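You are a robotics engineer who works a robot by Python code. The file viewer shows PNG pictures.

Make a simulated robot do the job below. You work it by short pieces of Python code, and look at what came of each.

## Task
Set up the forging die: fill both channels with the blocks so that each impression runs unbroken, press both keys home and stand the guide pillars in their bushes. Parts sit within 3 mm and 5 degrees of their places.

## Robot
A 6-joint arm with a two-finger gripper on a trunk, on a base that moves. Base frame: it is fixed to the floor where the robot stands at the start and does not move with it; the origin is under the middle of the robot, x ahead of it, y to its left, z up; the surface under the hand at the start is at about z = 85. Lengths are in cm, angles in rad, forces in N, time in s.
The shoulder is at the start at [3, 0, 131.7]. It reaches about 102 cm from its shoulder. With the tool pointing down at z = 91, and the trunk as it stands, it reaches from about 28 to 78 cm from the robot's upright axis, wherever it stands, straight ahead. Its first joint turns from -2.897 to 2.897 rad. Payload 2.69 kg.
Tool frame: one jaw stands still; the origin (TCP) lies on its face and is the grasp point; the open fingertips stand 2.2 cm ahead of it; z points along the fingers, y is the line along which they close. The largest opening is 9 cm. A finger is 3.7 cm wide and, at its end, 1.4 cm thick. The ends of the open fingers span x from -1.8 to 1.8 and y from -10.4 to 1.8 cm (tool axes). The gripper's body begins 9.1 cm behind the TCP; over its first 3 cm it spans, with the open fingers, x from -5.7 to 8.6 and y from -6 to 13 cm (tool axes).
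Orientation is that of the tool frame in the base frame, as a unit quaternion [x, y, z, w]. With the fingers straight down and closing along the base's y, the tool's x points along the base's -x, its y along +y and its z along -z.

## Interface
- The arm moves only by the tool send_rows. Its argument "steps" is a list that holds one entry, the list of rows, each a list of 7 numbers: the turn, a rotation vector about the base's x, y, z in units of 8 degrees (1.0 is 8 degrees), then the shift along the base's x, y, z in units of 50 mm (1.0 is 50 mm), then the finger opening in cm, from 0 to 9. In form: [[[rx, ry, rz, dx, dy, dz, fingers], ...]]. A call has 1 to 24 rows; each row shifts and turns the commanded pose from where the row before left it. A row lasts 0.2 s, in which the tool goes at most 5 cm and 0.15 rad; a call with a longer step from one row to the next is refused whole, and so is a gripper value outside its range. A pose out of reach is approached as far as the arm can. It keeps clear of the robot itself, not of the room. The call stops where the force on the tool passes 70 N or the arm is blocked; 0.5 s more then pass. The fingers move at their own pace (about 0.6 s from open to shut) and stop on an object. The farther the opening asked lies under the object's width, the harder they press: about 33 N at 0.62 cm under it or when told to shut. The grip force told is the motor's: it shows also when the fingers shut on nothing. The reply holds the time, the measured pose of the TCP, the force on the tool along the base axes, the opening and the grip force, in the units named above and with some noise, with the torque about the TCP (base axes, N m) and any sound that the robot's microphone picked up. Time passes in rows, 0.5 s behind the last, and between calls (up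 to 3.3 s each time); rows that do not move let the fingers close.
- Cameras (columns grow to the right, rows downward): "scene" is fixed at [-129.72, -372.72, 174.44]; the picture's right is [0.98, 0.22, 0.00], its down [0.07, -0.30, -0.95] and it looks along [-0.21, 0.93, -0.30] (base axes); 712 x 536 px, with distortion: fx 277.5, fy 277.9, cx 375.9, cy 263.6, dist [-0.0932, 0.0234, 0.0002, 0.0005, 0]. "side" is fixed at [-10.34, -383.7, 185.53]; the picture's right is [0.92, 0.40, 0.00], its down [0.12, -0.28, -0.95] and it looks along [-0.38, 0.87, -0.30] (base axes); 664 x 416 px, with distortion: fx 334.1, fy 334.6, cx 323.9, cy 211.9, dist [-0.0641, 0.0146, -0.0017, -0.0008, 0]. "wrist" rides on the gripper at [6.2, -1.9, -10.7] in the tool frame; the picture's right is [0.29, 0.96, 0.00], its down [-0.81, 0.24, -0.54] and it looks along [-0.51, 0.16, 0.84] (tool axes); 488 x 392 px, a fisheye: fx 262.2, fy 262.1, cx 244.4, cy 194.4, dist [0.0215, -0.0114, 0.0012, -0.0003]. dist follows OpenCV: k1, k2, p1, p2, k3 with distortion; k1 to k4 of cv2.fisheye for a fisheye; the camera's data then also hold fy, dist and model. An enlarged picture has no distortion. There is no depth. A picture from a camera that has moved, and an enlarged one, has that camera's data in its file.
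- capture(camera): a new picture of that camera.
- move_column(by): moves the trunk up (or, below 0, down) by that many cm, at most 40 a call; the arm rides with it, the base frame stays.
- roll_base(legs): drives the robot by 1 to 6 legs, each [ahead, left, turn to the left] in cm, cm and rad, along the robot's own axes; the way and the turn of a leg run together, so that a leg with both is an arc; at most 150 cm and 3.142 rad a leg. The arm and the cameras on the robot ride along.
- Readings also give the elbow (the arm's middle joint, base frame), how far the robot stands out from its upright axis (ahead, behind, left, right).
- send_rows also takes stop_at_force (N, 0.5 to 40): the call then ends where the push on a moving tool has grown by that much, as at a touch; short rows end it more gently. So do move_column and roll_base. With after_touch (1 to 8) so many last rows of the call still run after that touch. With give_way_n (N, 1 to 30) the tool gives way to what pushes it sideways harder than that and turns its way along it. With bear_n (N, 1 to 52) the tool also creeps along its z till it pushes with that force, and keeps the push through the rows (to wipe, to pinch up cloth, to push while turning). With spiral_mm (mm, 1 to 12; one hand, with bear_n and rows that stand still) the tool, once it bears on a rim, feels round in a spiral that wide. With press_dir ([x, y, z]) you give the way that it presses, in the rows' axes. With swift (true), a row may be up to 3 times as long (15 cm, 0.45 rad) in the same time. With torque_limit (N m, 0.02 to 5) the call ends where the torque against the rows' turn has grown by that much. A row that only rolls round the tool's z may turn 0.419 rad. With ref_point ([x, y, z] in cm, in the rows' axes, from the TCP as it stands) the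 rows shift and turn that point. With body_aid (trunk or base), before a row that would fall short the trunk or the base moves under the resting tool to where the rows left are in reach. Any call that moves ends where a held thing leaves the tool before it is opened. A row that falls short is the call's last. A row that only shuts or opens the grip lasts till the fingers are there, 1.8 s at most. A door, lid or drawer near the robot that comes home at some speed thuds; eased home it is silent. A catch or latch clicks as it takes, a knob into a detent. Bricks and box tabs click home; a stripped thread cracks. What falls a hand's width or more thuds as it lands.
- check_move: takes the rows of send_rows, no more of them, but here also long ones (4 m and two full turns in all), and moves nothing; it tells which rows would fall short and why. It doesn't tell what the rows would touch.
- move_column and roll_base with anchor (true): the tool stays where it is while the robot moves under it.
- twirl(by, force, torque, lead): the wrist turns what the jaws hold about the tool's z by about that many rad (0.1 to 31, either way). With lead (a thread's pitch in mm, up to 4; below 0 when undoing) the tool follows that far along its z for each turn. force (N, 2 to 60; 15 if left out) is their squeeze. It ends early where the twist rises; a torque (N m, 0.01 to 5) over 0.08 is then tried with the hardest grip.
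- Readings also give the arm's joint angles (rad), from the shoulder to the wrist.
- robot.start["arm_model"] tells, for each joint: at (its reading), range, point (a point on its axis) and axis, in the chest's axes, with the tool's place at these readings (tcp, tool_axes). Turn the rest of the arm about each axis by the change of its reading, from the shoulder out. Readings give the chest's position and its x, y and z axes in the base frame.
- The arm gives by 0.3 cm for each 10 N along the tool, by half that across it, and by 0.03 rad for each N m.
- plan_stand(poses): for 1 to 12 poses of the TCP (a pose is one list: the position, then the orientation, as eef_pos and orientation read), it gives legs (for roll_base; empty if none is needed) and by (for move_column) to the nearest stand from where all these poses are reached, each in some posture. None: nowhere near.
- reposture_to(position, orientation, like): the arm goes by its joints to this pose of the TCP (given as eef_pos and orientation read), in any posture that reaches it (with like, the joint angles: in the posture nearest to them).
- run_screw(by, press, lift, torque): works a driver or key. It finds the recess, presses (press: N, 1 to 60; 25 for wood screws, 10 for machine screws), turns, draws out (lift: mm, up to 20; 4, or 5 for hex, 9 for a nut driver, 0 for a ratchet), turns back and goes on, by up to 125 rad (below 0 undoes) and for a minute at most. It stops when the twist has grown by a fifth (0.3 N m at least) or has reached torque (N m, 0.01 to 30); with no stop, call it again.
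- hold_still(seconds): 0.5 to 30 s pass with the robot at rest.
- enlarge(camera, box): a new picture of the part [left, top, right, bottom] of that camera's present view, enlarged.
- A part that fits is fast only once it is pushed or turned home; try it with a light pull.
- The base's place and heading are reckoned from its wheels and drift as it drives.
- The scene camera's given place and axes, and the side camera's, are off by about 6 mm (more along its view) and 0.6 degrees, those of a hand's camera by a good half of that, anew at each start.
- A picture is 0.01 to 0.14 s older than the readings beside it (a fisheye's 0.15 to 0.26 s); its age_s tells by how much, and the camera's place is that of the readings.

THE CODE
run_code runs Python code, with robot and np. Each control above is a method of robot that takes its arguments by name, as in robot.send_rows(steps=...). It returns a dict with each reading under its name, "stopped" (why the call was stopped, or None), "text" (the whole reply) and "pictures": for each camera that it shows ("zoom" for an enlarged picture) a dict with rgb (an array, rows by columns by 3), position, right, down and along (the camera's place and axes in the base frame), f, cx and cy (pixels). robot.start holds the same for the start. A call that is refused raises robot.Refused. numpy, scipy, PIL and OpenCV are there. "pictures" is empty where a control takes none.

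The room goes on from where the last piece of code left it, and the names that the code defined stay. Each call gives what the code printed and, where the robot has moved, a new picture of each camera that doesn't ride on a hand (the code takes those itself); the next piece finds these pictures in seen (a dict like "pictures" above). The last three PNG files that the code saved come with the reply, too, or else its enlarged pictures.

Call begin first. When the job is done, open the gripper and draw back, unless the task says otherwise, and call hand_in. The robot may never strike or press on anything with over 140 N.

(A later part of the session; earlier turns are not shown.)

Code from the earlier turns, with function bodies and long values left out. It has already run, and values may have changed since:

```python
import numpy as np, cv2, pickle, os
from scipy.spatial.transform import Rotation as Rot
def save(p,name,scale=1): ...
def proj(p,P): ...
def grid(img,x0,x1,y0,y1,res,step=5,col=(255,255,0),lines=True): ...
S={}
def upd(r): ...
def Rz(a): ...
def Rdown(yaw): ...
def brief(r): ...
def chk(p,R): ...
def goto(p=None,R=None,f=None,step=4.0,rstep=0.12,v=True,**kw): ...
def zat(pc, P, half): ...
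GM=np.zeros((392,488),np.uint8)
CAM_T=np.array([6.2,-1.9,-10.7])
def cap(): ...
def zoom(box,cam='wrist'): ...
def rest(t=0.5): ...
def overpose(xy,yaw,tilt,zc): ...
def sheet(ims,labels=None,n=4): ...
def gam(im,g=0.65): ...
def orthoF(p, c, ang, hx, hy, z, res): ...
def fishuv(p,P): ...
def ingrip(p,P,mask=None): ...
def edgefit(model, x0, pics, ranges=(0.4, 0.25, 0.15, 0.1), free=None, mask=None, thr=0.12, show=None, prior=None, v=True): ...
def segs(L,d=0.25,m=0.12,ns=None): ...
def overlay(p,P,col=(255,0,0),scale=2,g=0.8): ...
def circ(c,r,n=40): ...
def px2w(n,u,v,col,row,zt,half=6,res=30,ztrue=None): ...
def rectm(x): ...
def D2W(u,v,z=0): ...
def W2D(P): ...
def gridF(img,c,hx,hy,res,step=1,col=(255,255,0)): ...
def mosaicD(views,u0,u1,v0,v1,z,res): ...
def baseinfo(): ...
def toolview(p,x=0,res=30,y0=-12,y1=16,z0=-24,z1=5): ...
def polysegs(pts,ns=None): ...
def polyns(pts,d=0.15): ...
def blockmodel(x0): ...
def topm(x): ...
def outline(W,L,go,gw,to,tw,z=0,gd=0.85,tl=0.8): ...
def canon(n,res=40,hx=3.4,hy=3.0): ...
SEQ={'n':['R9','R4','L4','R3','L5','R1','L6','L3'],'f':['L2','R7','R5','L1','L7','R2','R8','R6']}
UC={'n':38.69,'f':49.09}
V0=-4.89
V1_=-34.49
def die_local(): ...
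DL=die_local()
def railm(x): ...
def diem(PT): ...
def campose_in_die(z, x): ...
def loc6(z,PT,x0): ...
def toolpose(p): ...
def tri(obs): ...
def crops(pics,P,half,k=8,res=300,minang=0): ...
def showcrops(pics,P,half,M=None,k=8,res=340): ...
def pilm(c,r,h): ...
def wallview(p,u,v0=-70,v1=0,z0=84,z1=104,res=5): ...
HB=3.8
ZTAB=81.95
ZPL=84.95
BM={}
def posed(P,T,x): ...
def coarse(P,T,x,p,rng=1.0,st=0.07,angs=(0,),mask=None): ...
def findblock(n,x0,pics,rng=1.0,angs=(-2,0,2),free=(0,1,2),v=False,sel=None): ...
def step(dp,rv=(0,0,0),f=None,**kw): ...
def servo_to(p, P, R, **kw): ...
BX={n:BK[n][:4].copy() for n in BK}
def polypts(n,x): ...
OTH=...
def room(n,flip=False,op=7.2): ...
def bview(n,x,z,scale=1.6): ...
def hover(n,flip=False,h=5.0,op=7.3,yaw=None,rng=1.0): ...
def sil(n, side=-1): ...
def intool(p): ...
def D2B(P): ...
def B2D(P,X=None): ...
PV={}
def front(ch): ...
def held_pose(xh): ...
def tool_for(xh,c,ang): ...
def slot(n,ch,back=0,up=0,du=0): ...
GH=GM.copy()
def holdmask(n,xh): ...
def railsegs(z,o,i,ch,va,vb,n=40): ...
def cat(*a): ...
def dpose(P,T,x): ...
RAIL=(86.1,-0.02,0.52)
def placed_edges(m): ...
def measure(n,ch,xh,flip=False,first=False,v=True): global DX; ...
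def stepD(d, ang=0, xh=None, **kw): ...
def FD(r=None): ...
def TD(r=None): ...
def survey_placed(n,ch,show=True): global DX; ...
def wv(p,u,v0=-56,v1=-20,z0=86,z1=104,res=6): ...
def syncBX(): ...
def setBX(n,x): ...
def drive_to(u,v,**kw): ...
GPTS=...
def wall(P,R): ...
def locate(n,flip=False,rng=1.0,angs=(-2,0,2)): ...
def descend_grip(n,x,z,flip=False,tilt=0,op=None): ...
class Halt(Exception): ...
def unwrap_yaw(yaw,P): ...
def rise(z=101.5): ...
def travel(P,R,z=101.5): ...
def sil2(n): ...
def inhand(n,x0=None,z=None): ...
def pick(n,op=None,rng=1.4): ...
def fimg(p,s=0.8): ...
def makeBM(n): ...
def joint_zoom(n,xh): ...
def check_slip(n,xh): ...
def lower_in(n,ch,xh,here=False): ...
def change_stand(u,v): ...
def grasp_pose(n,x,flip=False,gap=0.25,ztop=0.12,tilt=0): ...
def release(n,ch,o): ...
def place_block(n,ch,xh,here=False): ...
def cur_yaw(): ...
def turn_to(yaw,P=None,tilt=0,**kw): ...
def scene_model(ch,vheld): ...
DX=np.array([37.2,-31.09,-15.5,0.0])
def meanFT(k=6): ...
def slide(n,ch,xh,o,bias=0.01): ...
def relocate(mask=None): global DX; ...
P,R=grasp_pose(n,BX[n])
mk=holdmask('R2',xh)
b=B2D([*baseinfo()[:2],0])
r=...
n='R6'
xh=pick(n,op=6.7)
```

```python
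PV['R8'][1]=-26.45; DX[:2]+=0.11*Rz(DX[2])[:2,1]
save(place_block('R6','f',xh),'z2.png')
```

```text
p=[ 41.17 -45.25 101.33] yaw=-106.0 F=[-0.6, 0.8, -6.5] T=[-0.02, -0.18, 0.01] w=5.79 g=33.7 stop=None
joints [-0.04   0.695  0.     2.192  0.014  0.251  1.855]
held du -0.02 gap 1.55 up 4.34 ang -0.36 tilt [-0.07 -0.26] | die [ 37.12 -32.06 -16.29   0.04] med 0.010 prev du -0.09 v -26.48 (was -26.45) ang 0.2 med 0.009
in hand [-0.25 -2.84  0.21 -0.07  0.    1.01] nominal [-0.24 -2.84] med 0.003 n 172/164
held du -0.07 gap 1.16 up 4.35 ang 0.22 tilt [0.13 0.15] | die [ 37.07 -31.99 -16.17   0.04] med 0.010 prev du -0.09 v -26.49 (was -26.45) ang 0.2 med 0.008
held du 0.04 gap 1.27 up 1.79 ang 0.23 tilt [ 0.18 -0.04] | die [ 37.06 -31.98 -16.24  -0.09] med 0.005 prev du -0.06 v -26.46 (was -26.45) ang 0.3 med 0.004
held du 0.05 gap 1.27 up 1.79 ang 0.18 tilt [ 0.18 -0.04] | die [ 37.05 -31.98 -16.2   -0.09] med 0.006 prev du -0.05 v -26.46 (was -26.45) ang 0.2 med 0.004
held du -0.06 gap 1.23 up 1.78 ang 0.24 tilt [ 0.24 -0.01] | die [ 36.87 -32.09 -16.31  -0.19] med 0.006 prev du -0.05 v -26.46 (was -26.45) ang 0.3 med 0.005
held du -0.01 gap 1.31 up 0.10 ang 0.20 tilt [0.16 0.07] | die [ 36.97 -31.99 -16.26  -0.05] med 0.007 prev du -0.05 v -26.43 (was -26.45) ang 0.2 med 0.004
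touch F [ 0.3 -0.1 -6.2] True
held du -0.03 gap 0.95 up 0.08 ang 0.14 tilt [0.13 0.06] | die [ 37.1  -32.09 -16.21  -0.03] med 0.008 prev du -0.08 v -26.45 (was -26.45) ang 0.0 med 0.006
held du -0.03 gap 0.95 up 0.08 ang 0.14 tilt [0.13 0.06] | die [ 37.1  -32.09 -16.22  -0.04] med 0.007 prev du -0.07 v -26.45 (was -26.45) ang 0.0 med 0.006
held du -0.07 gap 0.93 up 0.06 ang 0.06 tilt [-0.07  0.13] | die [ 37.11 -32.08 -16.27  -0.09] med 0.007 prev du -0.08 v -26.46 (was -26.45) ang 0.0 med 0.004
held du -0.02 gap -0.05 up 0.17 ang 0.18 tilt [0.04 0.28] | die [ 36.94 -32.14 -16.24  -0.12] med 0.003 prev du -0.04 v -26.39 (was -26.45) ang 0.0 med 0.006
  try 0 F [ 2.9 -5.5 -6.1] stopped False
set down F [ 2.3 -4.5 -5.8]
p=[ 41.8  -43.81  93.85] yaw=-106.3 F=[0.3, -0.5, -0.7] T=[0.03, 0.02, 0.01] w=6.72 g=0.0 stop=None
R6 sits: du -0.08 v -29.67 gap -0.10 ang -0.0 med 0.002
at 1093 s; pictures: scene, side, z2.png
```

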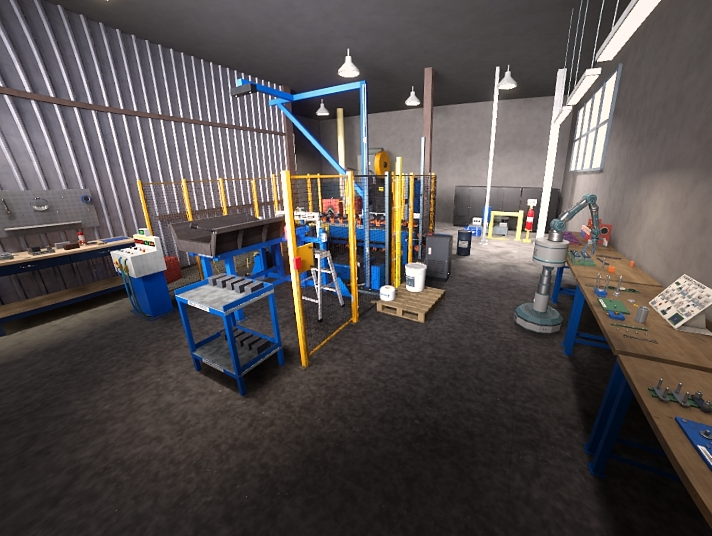

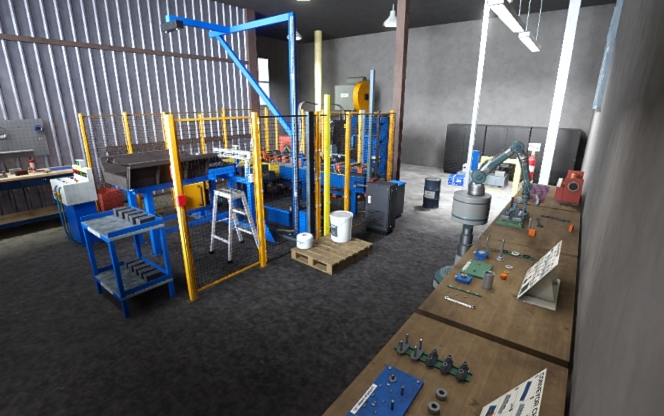

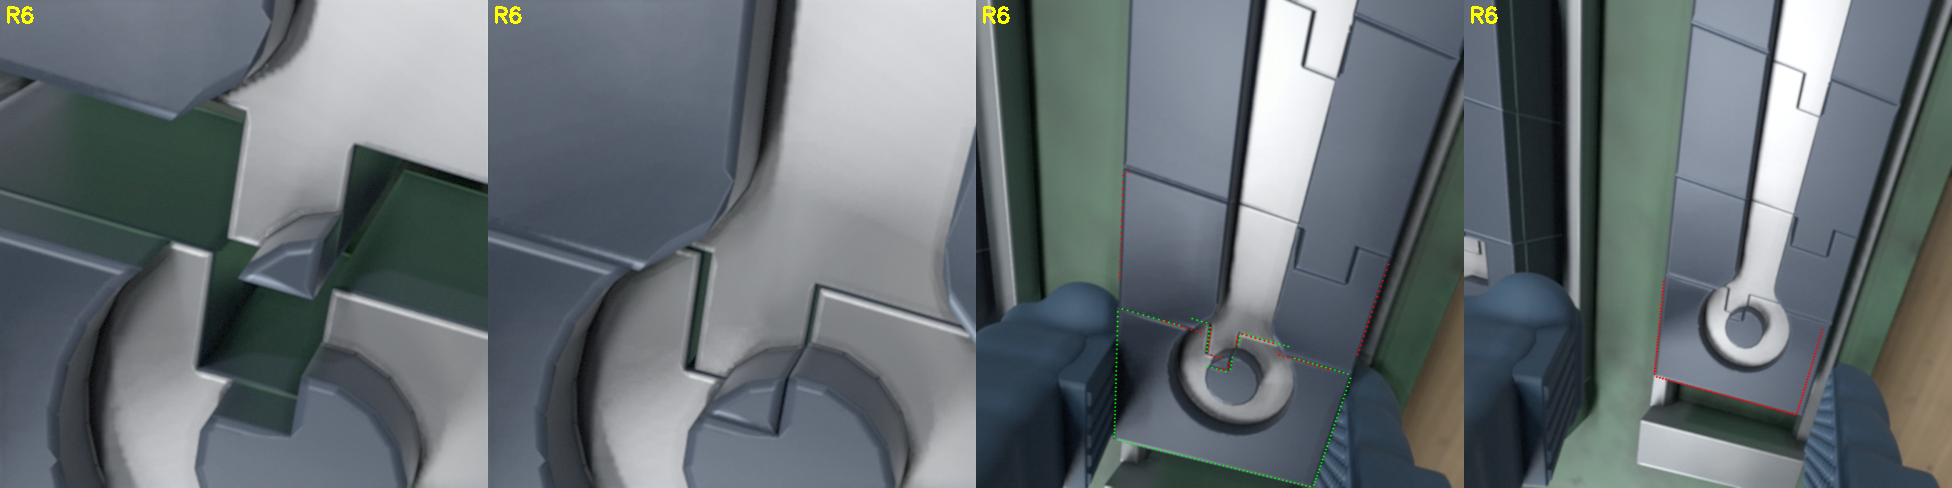

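```python
def viewpose(target,az,elev,dist):
    # camera at azimuth az (base deg) and elevation elev from the target; the hand tips about its y only
    d=np.array([np.cos(np.radians(az))*np.cos(np.radians(elev)),np.sin(np.radians(az))*np.cos(np.radians(elev)),np.sin(np.radians(elev))])
    c=np.array(target)+dist*d; tilt=(elev-90)+18      # target shows about 18 deg off the fingers' direction
    R=Rdown(az+180)@Rot.from_euler('y',tilt,degrees=True).as_matrix()
    return c-R@CAM_T,R
def low(P,R): return (GPTS@R.T+P)[:,2].min()
def goview(target,az,elev,dist,half=5,zmin=94):
    P,R=viewpose(target,az,elev,dist)
    if low(P,R)<zmin: P=P+[0,0,zmin-low(P,R)]
    if wall(P,R)>98: raise Halt('wall')
    yaw=unwrap_yaw(az+180,P); zt=max(P[2],102)
    rise(zt); r=turn_to(yaw,[P[0],P[1],zt],0,step=3.5)
    c=chk(P,R)
    if 'every row is in reach' not in c['text']: print(c['text']); return None
    goto(P,R,step=2.5,v=False); rest(); pc=cap(); z=zat(pc,target,half); return z
step([0,0,0],f=9,nmin=1) if S['p'][2]>99 else (rise(102),step([0,0,0],f=9))
GV=[]
tg=D2B([44,-33.2,86.5])
for az,el,d in [(DX[2]+90,88,24),(DX[2]+90,60,24),(DX[2]+20,52,27)]:
    try:
        z=goview(tg if az!=DX[2]+20 else D2B([49,-33.2,86.5]),az,el,d,half=9 if el>55 else 6,zmin=95.5)
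        if z is not None: GV.append(z)
    except Halt as e: print(e)
save(np.hstack([gam(g['rgb'],0.75) for g in GV]),'z1.png',1.25)
```

```text
p=[ 34.24 -47.68 102.15] yaw=-106.0 F=[0.8, -0.2, 0.2] T=[-0.01, -0.01, 0.0] w=9.02 g=0.0 stop=None
p=[ 36.05 -42.05 102.11] yaw=-105.9 F=[0.5, 0.3, -0.1] T=[-0.01, 0.03, 0.02] w=9.02 g=0.0 stop=None
wrist roll out of range -173
at 1101 s; pictures: scene, side, z1.png
```

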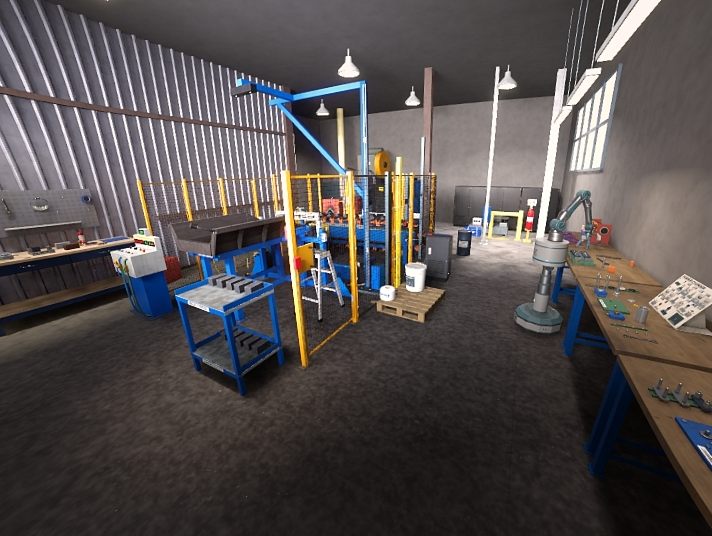

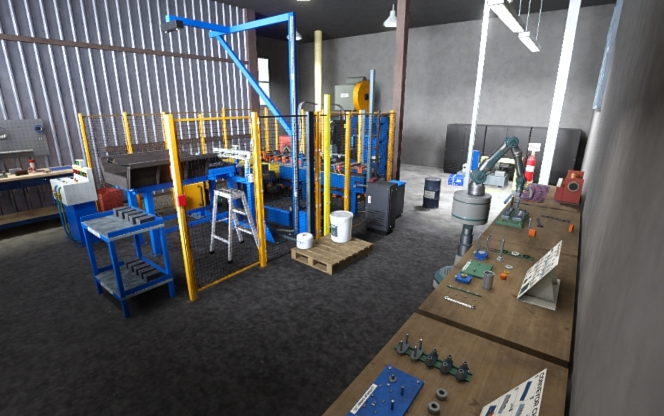

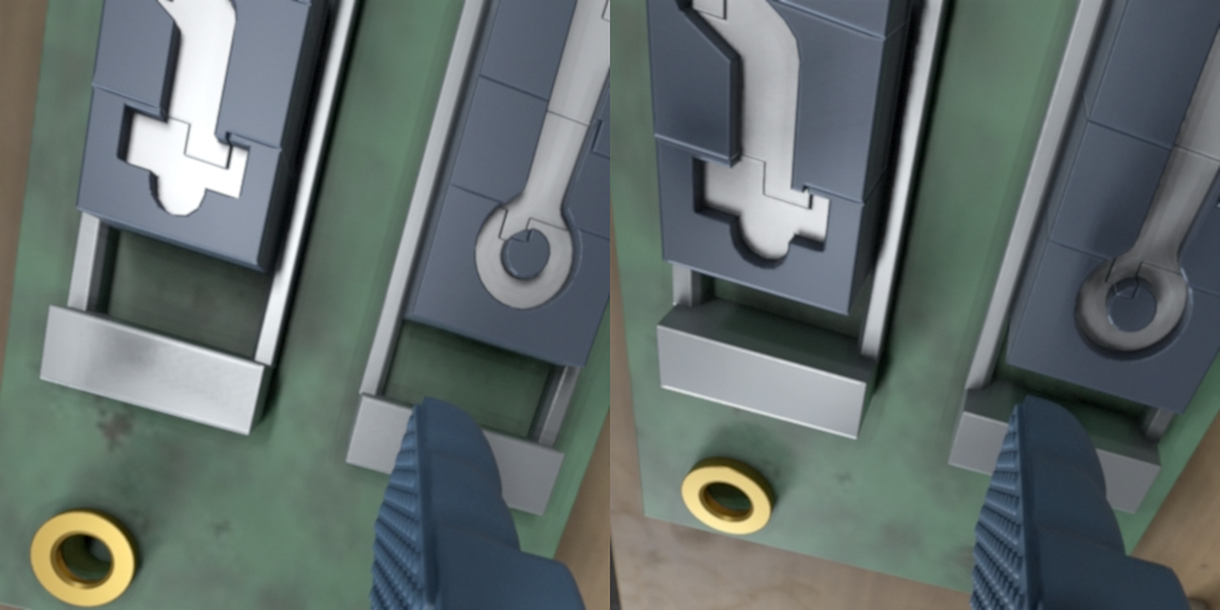

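```python
syncBX()
k2=OTH['K2'].mean(0); k1=OTH['K1'].mean(0); print(k2,k1)
KV=[]
a0=-33+(DX[2]+14.35)
for az,el,d in [(a0+180,45,22),(a0+180,85,22),(a0+90,50,22),(a0+270,50,22)]:
    try:
        z=goview([k2[0],k2[1],84.7],az,el,d,half=5,zmin=95.5)
        if z is not None: KV.append(z)
    except Halt as e: print(e)
save(sheet([gam(g['rgb'],0.85) for g in KV],n=4),'z1.png')
```

```text
[ 45.67734814 -78.31504754  86.7893021 ] [ 81.45617452 -52.85913903  86.7893021 ]
p=[ 42.57 -73.79 102.05] yaw=-34.7 F=[-0.7, 0.2, 0.2] T=[0.0, -0.01, 0.02] w=9.02 g=0.1 stop=None
would fall short: row 4 (row 4: the arm can't take that pose from this posture; short by 1.0 cm and 0.122 rad; another posture of the arm reaches the last pose; with body_aid the robot looks for a place from which the rows are in reach)
p=[ 48.01 -77.75 102.03] yaw=-35.3 F=[0.3, -0.7, 0.0] T=[0.02, -0.03, -0.02] w=9.02 g=0.1 stop=None
p=[ 49.75 -75.97 102.04] yaw=-125.3 F=[-0.4, 0.5, 0.2] T=[-0.04, 0.0, 0.04] w=9.02 g=0.0 stop=None
p=[ 41.77 -80.58 101.97] yaw=55.4 F=[0.6, 0.3, -1.4] T=[0.02, -0.04, 0.01] w=9.02 g=0.1 stop=None
at 1122 s; pictures: scene, side, z1.png
```

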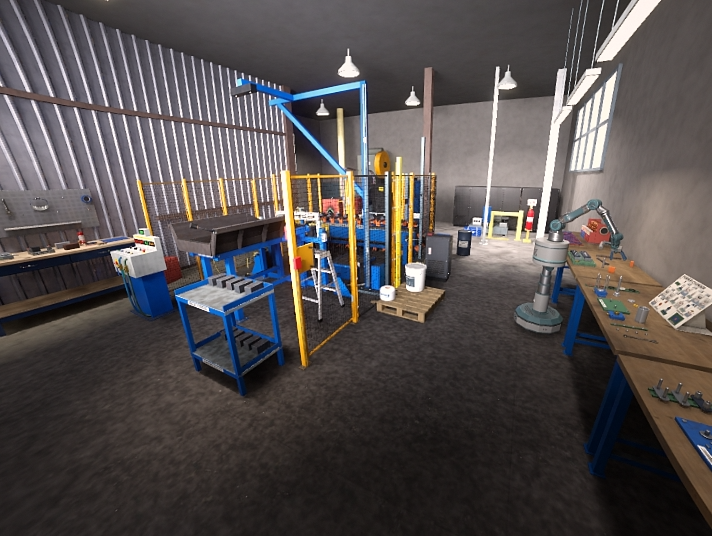

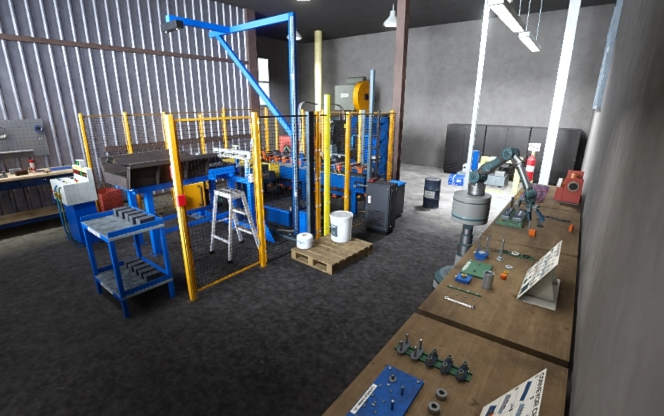

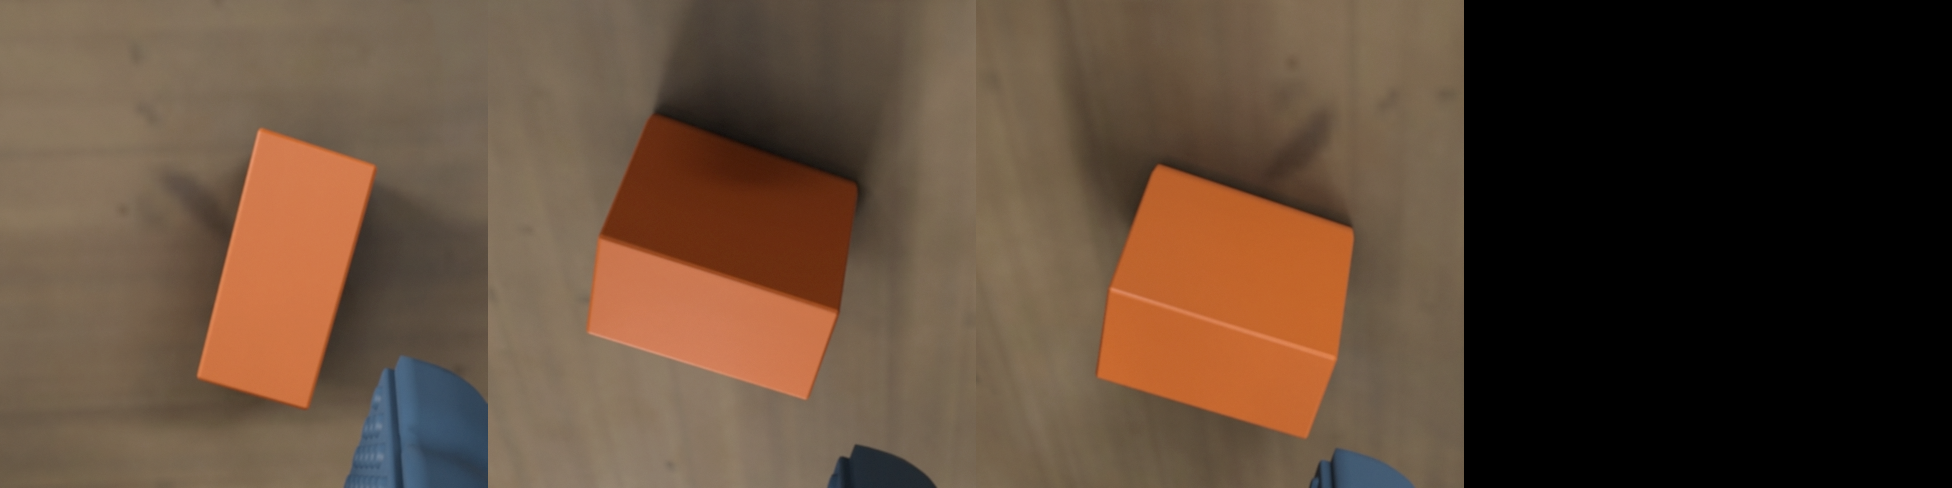

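```python
def keytop(x):
    cx,cy,a,z,Lk,Tk=x[:6]; h=Lk/2; t=Tk/2
    c=[(h,t,0),(h,-t,0),(-h,-t,0),(-h,t,0)]
    return posed(*segs([(c[i],c[(i+1)%4]) for i in range(4)],ns=[16,36,16,36]),x[:4])
pts=[np.array([[261,128],[375,166],[307,408],[197,376]]),np.array([[600,236],[588,332],[807,399],[839,311]])-[488,0],np.array([[1335,357],[1307,437],[1098,376],[1111,289]])-[976,0]]
import itertools
best=[]
for s1 in range(4):
  for s2 in range(4):
    for f1 in (1,-1):
      for f2 in (1,-1):
        Q=[];e=0
        for i in range(4):
            ob=[(KV[0],pts[0][i]),(KV[1],pts[1][(f1*i+s1)%4]),(KV[2],pts[2][(f2*i+s2)%4])]
            X=tri(ob); Q.append(X); e+=sum(np.linalg.norm(proj(p,X)-uv) for p,uv in ob)
        best.append((e,np.array(Q)))
e,Q=min(best,key=lambda t:t[0]); print(e,Q)
d=Q[3]-Q[0]; xk=np.r_[Q.mean(0)[:2],np.degrees(np.arctan2(d[1],d[0])),Q[:,2].mean(),np.linalg.norm(d),np.linalg.norm(Q[1]-Q[0])]
xk=edgefit(keytop,xk,KV,ranges=(0.15,0.1),mask=False)
def keybox(x,zs=(0,)):
    P,T=keytop(x); out=[P]
    h=x[4]/2;t=x[5]/2; H=x[3]-ZTAB
    c=[(h,t),(h,-t),(-h,-t),(-h,t)]
    Ls=[((a,b,0),(a,b,-H)) for a,b in c]+[((*c[i],-H),(*c[(i+1)%4],-H)) for i in range(4)]
    return np.vstack([P,posed(*segs(Ls,d=0.25),x[:4])[0]])
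save(np.hstack([overlay(g,keybox(xk),scale=1.3,g=0.7) for g in KV]),'z1.png')
# gaps
g=GV[0]
def gapm(ch):
    def m(x):
        u=UC[ch]+x[2]; w=BM[SEQ[ch][-1]]['W']/2-0.2
        Ls=[((u-w,x[0],88.75),(u+w,x[0],88.75)),((u-w,x[1],87.56),(u+w,x[1],87.56)),((u-w,x[1]-x[3],87.56),(u+w,x[1]-x[3],87.56))]
        return dpose(*segs(Ls,ns=[25,25,25]),DX)
    return m
for ch in 'nf':
    x=edgefit(gapm(ch),[-31.65,V1_,0,2.39],[g],free=[0,1,3],ranges=(0.35,0.2,0.1)); print(ch,'gap',x[0]-x[1])
```

```text
47.53612421983994 [[ 43.13598519 -77.24413028  87.55263167]
 [ 44.44350308 -75.35595233  87.56000146]
 [ 48.45995417 -78.14853796  87.547916  ]
 [ 47.11282759 -80.0542398   87.57889268]]
fit n=226 med=0.010 [45.795, -77.765, -35.106, 87.626, 4.94, 2.299]
fit n=47 med=0.003 [-31.749, -34.044, 0.0, 2.448]
n gap 2.2953082993552236
fit n=7 med=0.027 [-31.55, -34.49, 0.0, 2.39]
f gap 2.939623836164394
at 1122 s; pictures: z1.png
```

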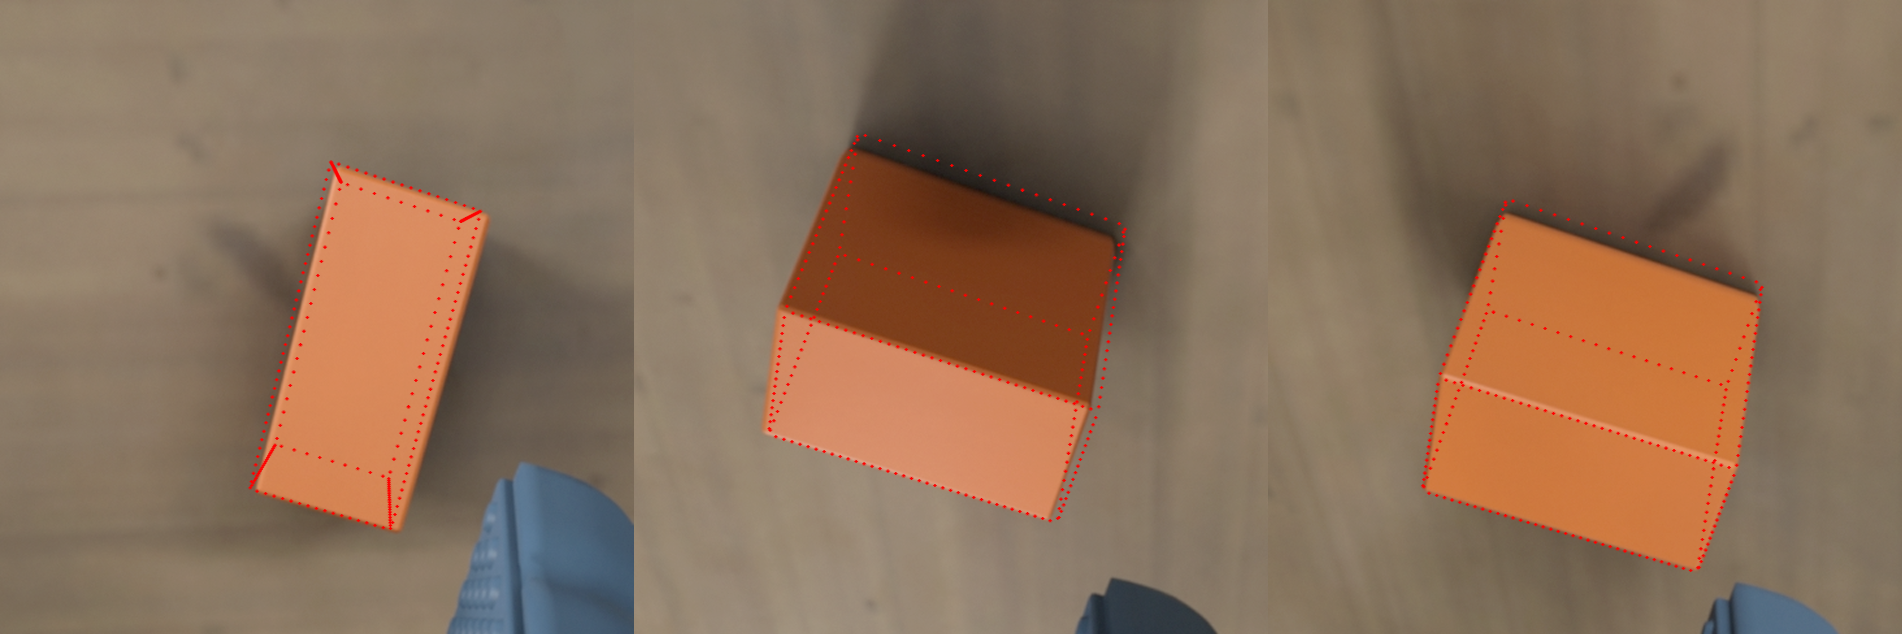

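```python
def overview(vs=(-8,-20,-32),zc=118,u=44):
    out=[]
    for v in vs:
        P,R=overpose(D2B([u,v,0])[:2],DX[2]-90,8,zc)
        if not out: travel(P,R,z=max(P[2],102))
        goto(P,R,v=False); rest(); pc=cap()
        out.append((pc,[zat(pc,D2B([uu,v+dv,88.5]),5.5) for uu in (38.7,49.1) for dv in (3,-3)]+[zoom([70,0,400,135])]))
    return out
OV=overview()
def fitdie(pics,x0,mask=GM):
    P,T=DL; k=~((P[:,1]<V0+0.1)&(P[:,2]>87.7)); P=P[k]; T=T[k]
    x,s=coarse(P-[44,-20,0],T,x0,pics[0],0.8,0.08,mask=mask)
    return edgefit(lambda x:dpose(P,T,x),x,pics,ranges=(0.3,0.2,0.12,0.1),free=[0,1,2],mask=mask)
Xs=[]
for i in (0,2):
    Xs.append(fitdie([OV[i][0]]+OV[i][1],DX) if False else None)
allov=[t for o_ in OV for t in o_[1]]
P,T=DL; k=~((P[:,1]<V0+0.1)&(P[:,2]>87.7)); P=P[k]; T=T[k]
for nm,sel,i in (('ribbed',P[:,1]>-20,0),('plain',P[:,1]<-20,2)):
    x,s=coarse(P[sel]-[44,-20,0],T[sel],np.r_[DX[:3],0],OV[i][1][-1],0.9,0.06,mask=GM)
    x=edgefit(lambda x:dpose(P[sel],T[sel],x),x,OV[i][1],ranges=(0.2,0.12,0.1),free=[0,1,2]); Xs.append(x)
    print(nm,'stop at',np.round(B2D(dpose(np.array([[44,V0 if i==0 else V1_,87]]),T[:1],x)[0][0]),2))
ims=[]
for i,v in enumerate((-8,-20,-32)):
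    row=[]
    for j,(uu,dv) in enumerate([(uu,dv) for uu in (49.1,38.7) for dv in (3,-3)]):
        t=OV[i][1][(2 if uu>44 else 0)+(0 if dv>0 else 1)]
        im=orthoF(t,D2B([uu,v+dv,0]),DX[2],4,3,88.6,45); row.append(grid(gam(im,0.8),uu-4,uu+4,v+dv-3,v+dv+3,45,2,lines=False))
    ims.append(np.vstack([np.hstack(row[:2]),np.hstack(row[2:])]))
save(np.hstack(ims),'o.png')
```

```text
p=[ 40.18 -25.75 106.5 ] yaw=-106.3 F=[-0.2, -0.1, 0.0] T=[-0.04, 0.01, -0.02] w=9.02 g=0.0 stop=None
fit n=154 med=0.018 [36.992, -31.917, -16.33, 0.0]
ribbed stop at [44.02 -4.4  87.71]
fit n=313 med=0.015 [37.084, -31.864, -16.303, 0.0]
plain stop at [ 44.05 -33.92  87.71]
at 1137 s; pictures: scene, side, o.png
```

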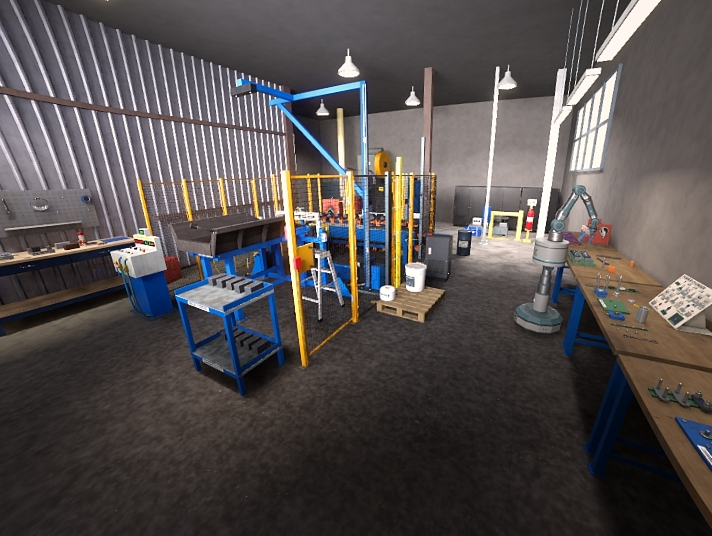

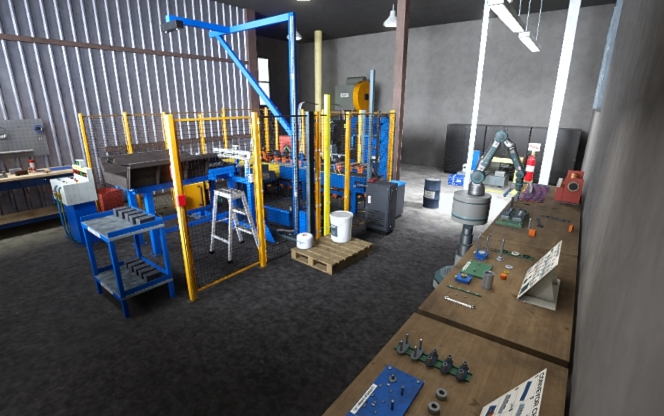

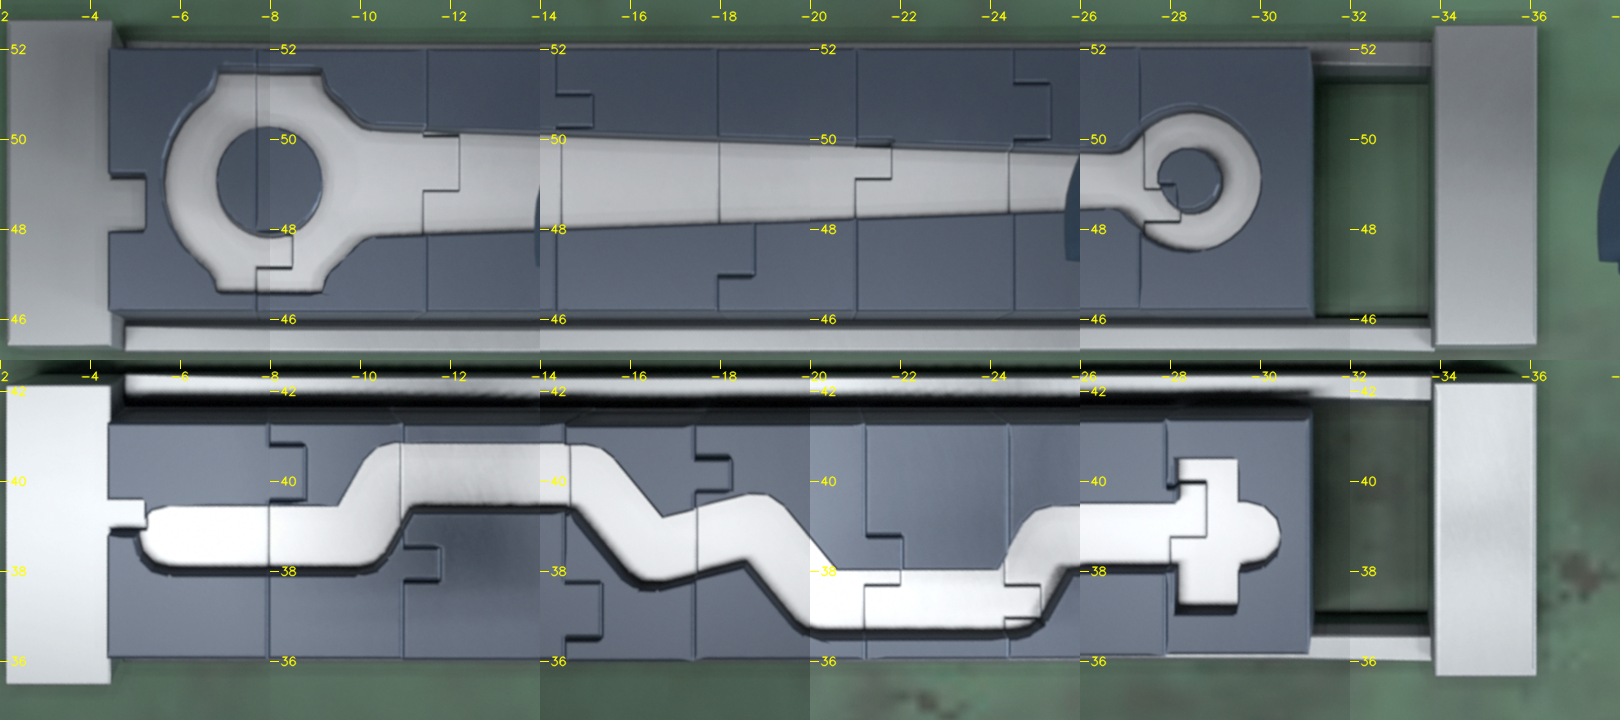

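```python
DX=np.array([37.04,-31.89,-16.31,0.0]); syncBX()
KW,KT,KH=4.9,2.3,5.6
def keypts(side=-1):
    # key frame like a block's: x through the thickness, y along the width, z=0 at the top
    h=KT/2; w=KW/2
    Ls=[((h,w,0),(h,-w,0)),((-h,w,0),(h,w,0)),((-h,-w,0),(h,-w,0)),((-h,-w,-1.8),(-h,-w,-KH+0.6)),((-h,w,0),(-h,-w,0))]
    return segs(Ls,d=0.12)
KP=keypts()
def key_grasp(x,gap=0.25,ztop=-0.05):
    R=Rdown(x[2]); return np.array([x[0],x[1],x[3]])-R@np.array([2.0-KT/2,-(KW/2+gap),ztop]),R
def key_locate(x0,rng=1.0):
    rest(); pc=cap(); z=zat(pc,x0[[0,1,3]],5.5)
    x,s=coarse(*KP,x0,z,rng,angs=(-3,-1.5,0,1.5,3))
    x=edgefit(lambda x:posed(*KP,x),x,[z],ranges=(0.15,0.1,0.07),free=[0,1,2],mask=False,v=False)
    print('key: score %.2f med %.3f n %d/%d moved'%(s,edgefit.med,edgefit.n,len(KP[0])),np.round(x-x0,2))
    return x,z,edgefit.med<0.025 and edgefit.n>0.6*len(KP[0]),overlay(z,posed(*KP,x)[0],scale=1.3,g=0.8)
xk2=np.array([xk[0],xk[1],xk[2]-90,ZTAB+KH])
P,R=key_grasp(xk2); travel(P,R,z=102); goto(P+[0,0,5],R,f=6.0,step=2.5)
x,z,ok,im=key_locate(xk2); print(ok); save(im,'z1.png'); save(cap(),'w.png',1.4)
```

```text
p=[ 47.57 -80.09 102.03] yaw=-125.1 F=[0.0, -0.4, 0.5] T=[0.02, -0.01, 0.01] w=9.02 g=0.1 stop=None
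p=[ 47.51 -79.84  92.52] yaw=-125.1 F=[0.5, 0.1, -1.2] T=[-0.02, 0.03, 0.01] w=5.98 g=0.0 stop=None
key: score 0.71 med 0.013 n 106/144 moved [-0.02  0.1  -0.09  0.  ]
True
at 1142 s; pictures: scene, side, z1.png, w.png
```

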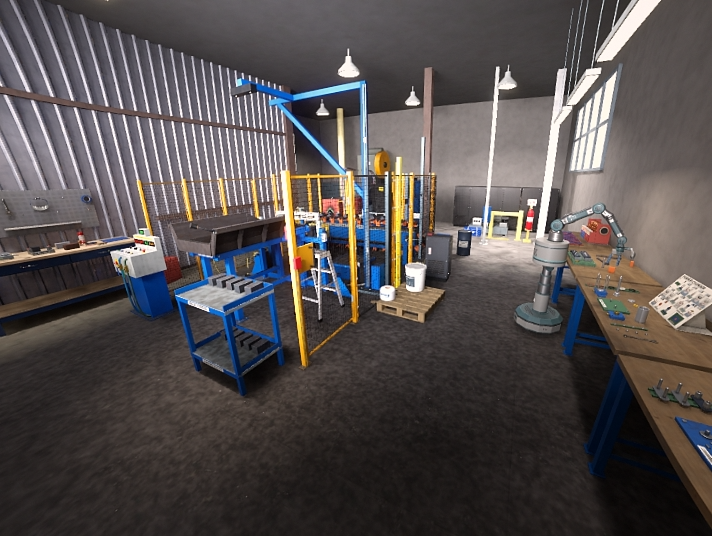

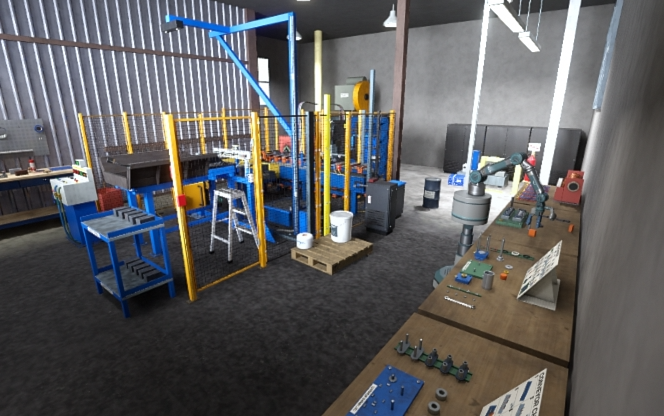

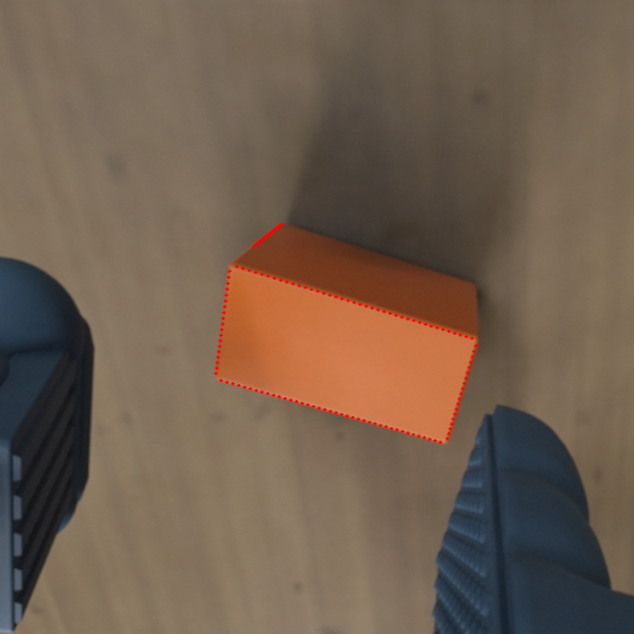

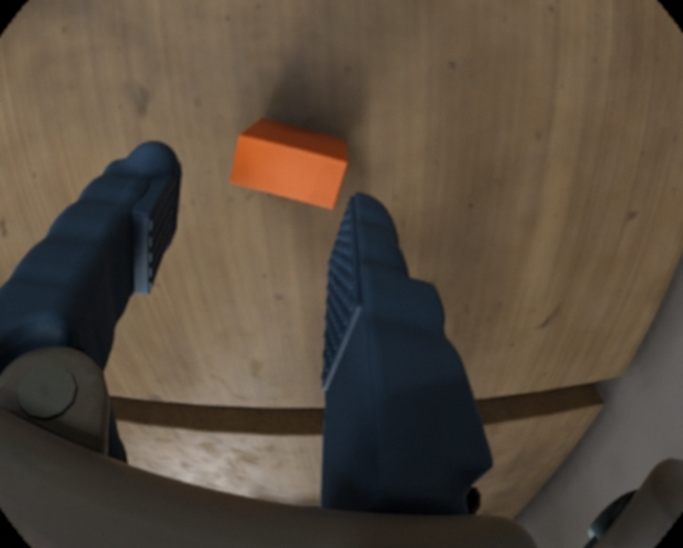

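```python
def key_inhand(x0=None):
    z=zoom([95,85,275,245]); q=intool(z); xn=np.array([-(2.0-KT/2),-KW/2+0.06,0.1,0.05,0,0])
    if x0 is None: x0,s=coarse(*KP,xn,q,0.4,0.05); x0[1]=xn[1]
    pr=lambda x:np.r_[np.full(10,(x[2]-0.1)*0.02),np.full(6,(x[5]-0.4)*0.01)]
    x=edgefit(lambda x:posed(*KP,x),x0,[q],ranges=(0.15,0.1,0.07,0.07),free=[0,1,2,3,5],mask=False,v=False,prior=pr)
    print('key in hand',np.round(x,2),'nominal',np.round(xn[:2],2),'med %.3f n %d'%(edgefit.med,edgefit.n))
    return x,overlay(q,posed(*KP,x)[0],scale=1.3,g=0.8)
def key_grip(x,z):
    P,R=key_grasp(x,ztop=-0.2)
    r,dp,rv=servo_to(z,P+[0,0,2.9],R,step=1.2)
    r=step([0,0,-2.9],step=0.5,stop_at_force=5); print(brief(r))
    if r['stopped']: raise Halt('touch')
    r=step([0,0,0],f=KW+0.15,nmin=2); r=step([0,0,0],f=KW-1.2,nmin=4); print(brief(r))
    if abs(r['width']-KW)>0.3: raise Halt('grip')
    r=step([0,0,1.0],step=0.5); r=step([0,0,4.0],step=1.5); rest(); print('weight',FD())
    return key_inhand()
kh,im=key_grip(x,z); save(im,'z1.png')
```

```text
p=[ 47.46 -80.11  87.18] yaw=-125.1 F=[-0.2, 0.5, -0.5] T=[-0.04, -0.01, 0.02] w=5.98 g=0.0 stop=None
p=[ 47.43 -80.1   87.19] yaw=-125.0 F=[-0.4, 1.2, -0.1] T=[-0.04, -0.06, 0.01] w=4.98 g=33.5 stop=None
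weight [-0.2 -0.3 -4.8]
key in hand [-0.94 -2.41  0.15  0.33  0.    0.04] nominal [-0.85 -2.39] med 0.003 n 145
at 1149 s; pictures: scene, side, z1.png
```

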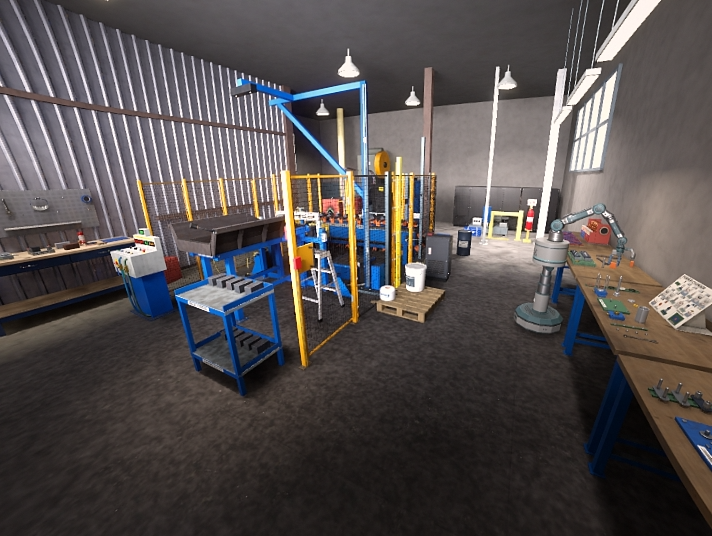

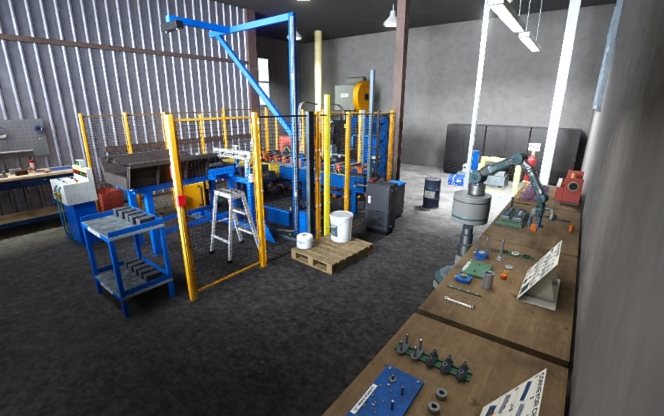

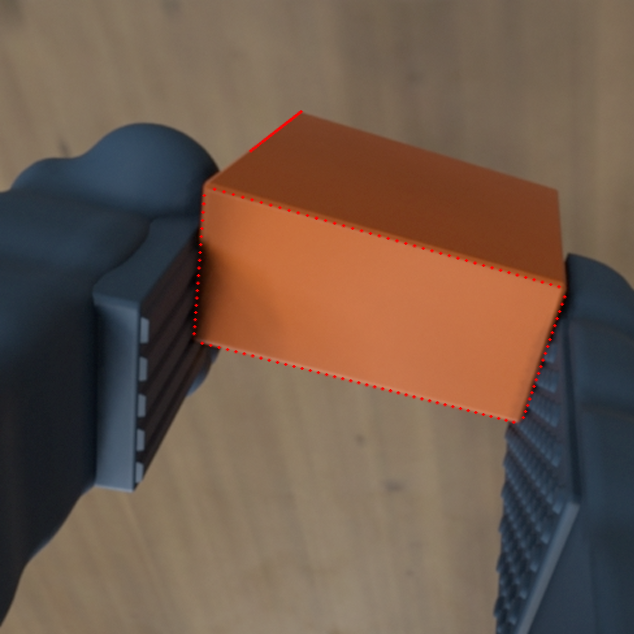

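```python
PV['R6']=np.array([UC['f']-0.04,-31.66+BM['R6']['L']/2,0.0]); PV['L3']=np.array([UC['n']+0.01,-31.66+BM['L3']['L']/2,0.0])
VK=(-31.66+V1_)/2
def key_mask(kh):
    m=GH.copy(); P=np.array([(a*KT/2,b*KW/2,z) for a in(1,-1) for b in(1,-1) for z in(0,-KH)])
    uv=fishuv(intool({}),posed(P,P,kh)[0]); cv2.fillConvexPoly(m,cv2.convexHull(np.round(uv).astype(np.int32)),1)
    cv2.fillPoly(m,[np.array([(110,98),(150,98),(156,120),(150,190),(130,222),(100,222)])],1)
    return cv2.dilate(m,np.ones((5,5),np.uint8))
def end_model(ch):
    parts=[]
    for c in 'nf':
        m=SEQ[c][-1]; b=BM[m]; P,T=b['P'],b['T']
        k=(P[:,0]>b['L']/2-0.05)|((np.abs(P[:,1])>b['W']/2-0.1)&(c==ch))|((P[:,0]<0)&(P[:,2]>-0.1)&(np.abs(T[:,1])>0.9)&(c==ch))
        parts.append(posed(P[k],T[k],[PV[m][0],PV[m][1],-90,ZPL+HB]))
    P,T=DL; k=P[:,1]<-20; parts.append((P[k],T[k]))
    parts.append(railsegs(*RAIL,ch,-32.1,V1_+0.5,6))
    return cat(*parts)
def key_measure(ch,kh,first=False):
    global DX
    rest(); pc=cap(); zs=[zoom([95,20,285,210]),zoom([110,150,270,310]),zoom([270,60,440,230]) if ch=='n' else zoom([0,10,150,160])]
    mk=key_mask(kh); P,T=end_model(ch); x=np.r_[DX[:3],0,0,0]
    if first: x4,s=coarse(P-[44,-20,0],T,x[:4],zs[0],0.7,0.06,mask=mk); x[:4]=x4
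    pr=lambda y:np.r_[np.full(6,(y[3]-0)*0.1),np.full(8,(y[2]-DX[2])*0.05)]
    x=edgefit(lambda x:dpose(P,T,x),x,zs,ranges=(0.2,0.15,0.1,0.08),free=[0,1,2,3],mask=mk,v=False,prior=pr); DX=x[:4].copy()
    tp,tR=toolpose(pc); t,Rb=held_pose(kh); Rw=tR@Rb; c=B2D(tp+tR@t); ang=(np.degrees(np.arctan2(Rw[1,0],Rw[0,0]))-(DX[2]-90)+180)%360-180
    o=dict(du=c[0]-UC[ch],dv=c[1]-VK,up=c[2]-ZPL-KH,ang=ang)
    print('key du %.2f dv %.2f up %.2f ang %.2f tilt %s die %s med %.3f n %d F %s'%(o['du'],o['dv'],o['up'],ang,np.round(np.degrees(Rz(DX[2]).T@Rw[:,2])[:2],2),np.round(DX,2),edgefit.med,edgefit.n,FD()))
    Q=dpose(P,T,x)[0]; Q=Q[~ingrip(zs[0],Q,mk)]; o['im']=np.hstack([overlay(q,Q,scale=1.3,g=0.75) for q in zs[:2]])
    return o
ch='f'; P,R=tool_for(kh,D2B([UC[ch],VK,ZPL+KH+4.6]),DX[2]-90)
travel(P,R,z=103); goto(P,R,step=2); print(S['q'])
o=key_measure(ch,kh,True); save(o['im'],'z1.png')
```

```text
p=[ 40.29 -47.1  102.84] yaw=-106.4 F=[0.1, -0.9, -5.1] T=[-0.07, -0.1, 0.01] w=4.98 g=32.7 stop=None
p=[ 40.42 -47.76  94.94] yaw=-106.5 F=[0.1, 1.0, -5.2] T=[-0.08, -0.09, -0.02] w=4.98 g=32.7 stop=None
[0.016 0.641 0.    2.225 0.01  0.274 1.799]
key du 0.20 dv -0.13 up 4.94 ang -0.08 tilt [-0.03 -0.14] die [ 37.05 -31.95 -16.16  -0.12] med 0.013 n 262 F [ 0.1  0.3 -5. ]
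at 1155 s; pictures: scene, side, z1.png
```

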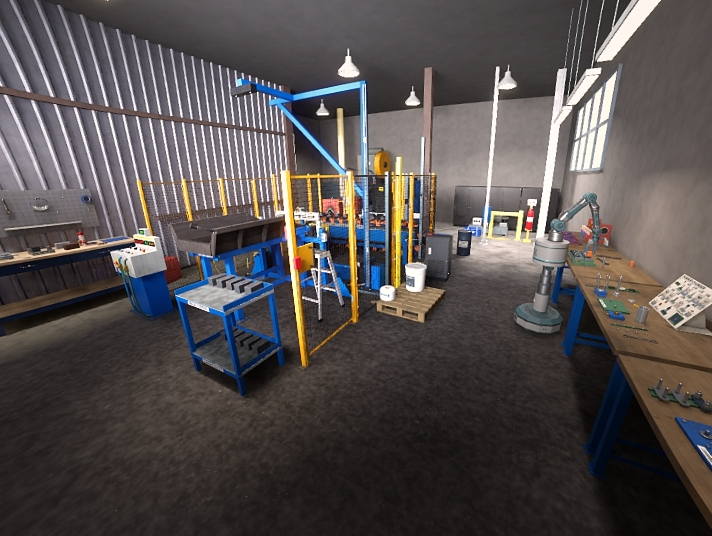

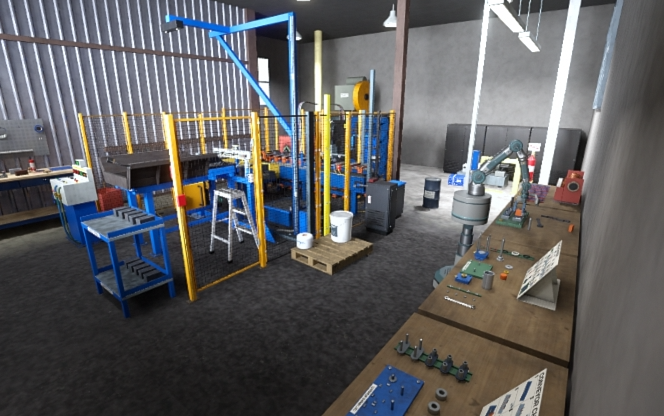

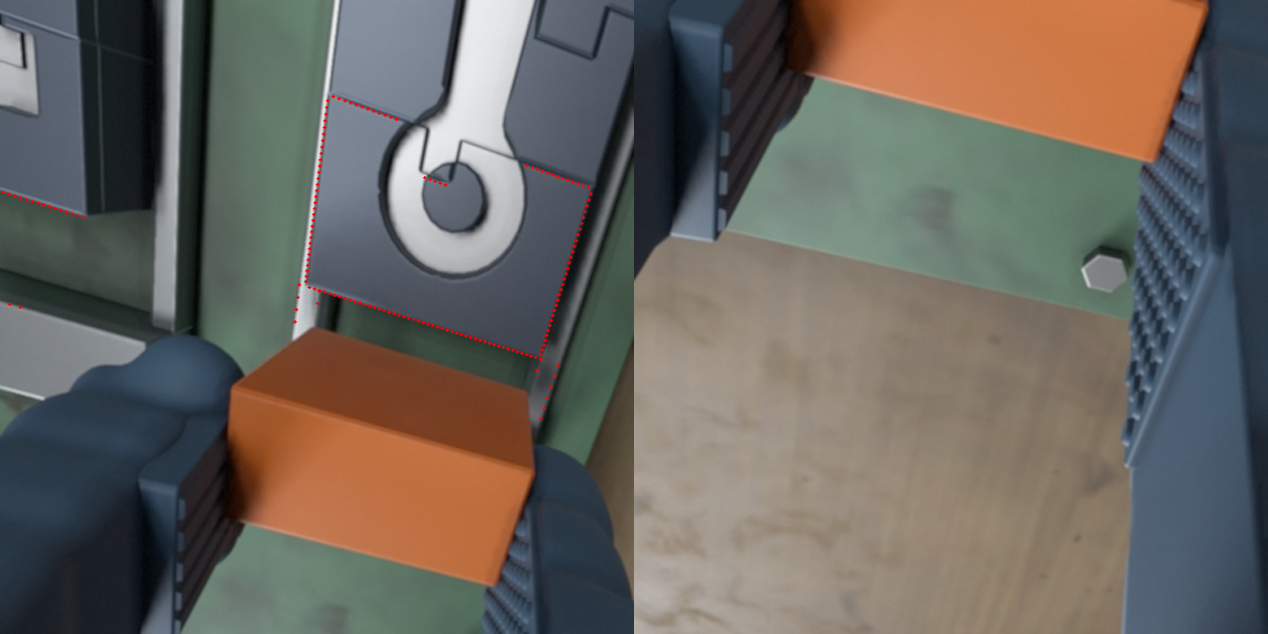

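```python
stepD([-o['du'],-o['dv'],4.2-o['up']]); o=key_measure(ch,kh)
stepD([-o['du'],-o['dv'],0])
for up in (3.0,2.0,1.0,0.4):
    r=stepD([0,0,up-o['up']],step=0.2,stop_at_force=6); o=key_measure(ch,kh)
    if r['stopped']: print(r['text']); break
    if abs(o['dv'])>0.1 or abs(o['du'])>0.1: stepD([-o['du'],-o['dv']*0.7,0])
save(o['im'],'z1.png')
```

```text
key du -0.01 dv -0.01 up 4.18 ang -0.16 tilt [-0.05 -0.12] die [ 36.96 -32.03 -16.08  -0.11] med 0.011 n 251 F [ 0.2 -0.5 -5.3]
key du 0.05 dv 0.03 up 2.73 ang 0.07 tilt [ 0.03 -0.16] die [ 36.98 -32.15 -16.35   0.1 ] med 0.015 n 183 F [-0.1 -0.3 -5.2]
key du -0.04 dv 0.02 up 2.24 ang -0.22 tilt [ 0.08 -0.2 ] die [ 36.91 -32.   -16.2   -0.18] med 0.007 n 173 F [ 0.   0.1 -5.2]
key du -0.03 dv 0.02 up 0.96 ang -0.14 tilt [ 0.03 -0.11] die [ 37.11 -32.03 -16.19  -0.16] med 0.008 n 217 F [-0.2 -0.  -5.4]
key du -0.01 dv 0.01 up 0.36 ang -0.16 tilt [ 0.06 -0.16] die [ 36.89 -32.02 -16.15  -0.06] med 0.005 n 189 F [-0.1 -0.1 -5.2]
at 1164 s; pictures: scene, side, z1.png
```

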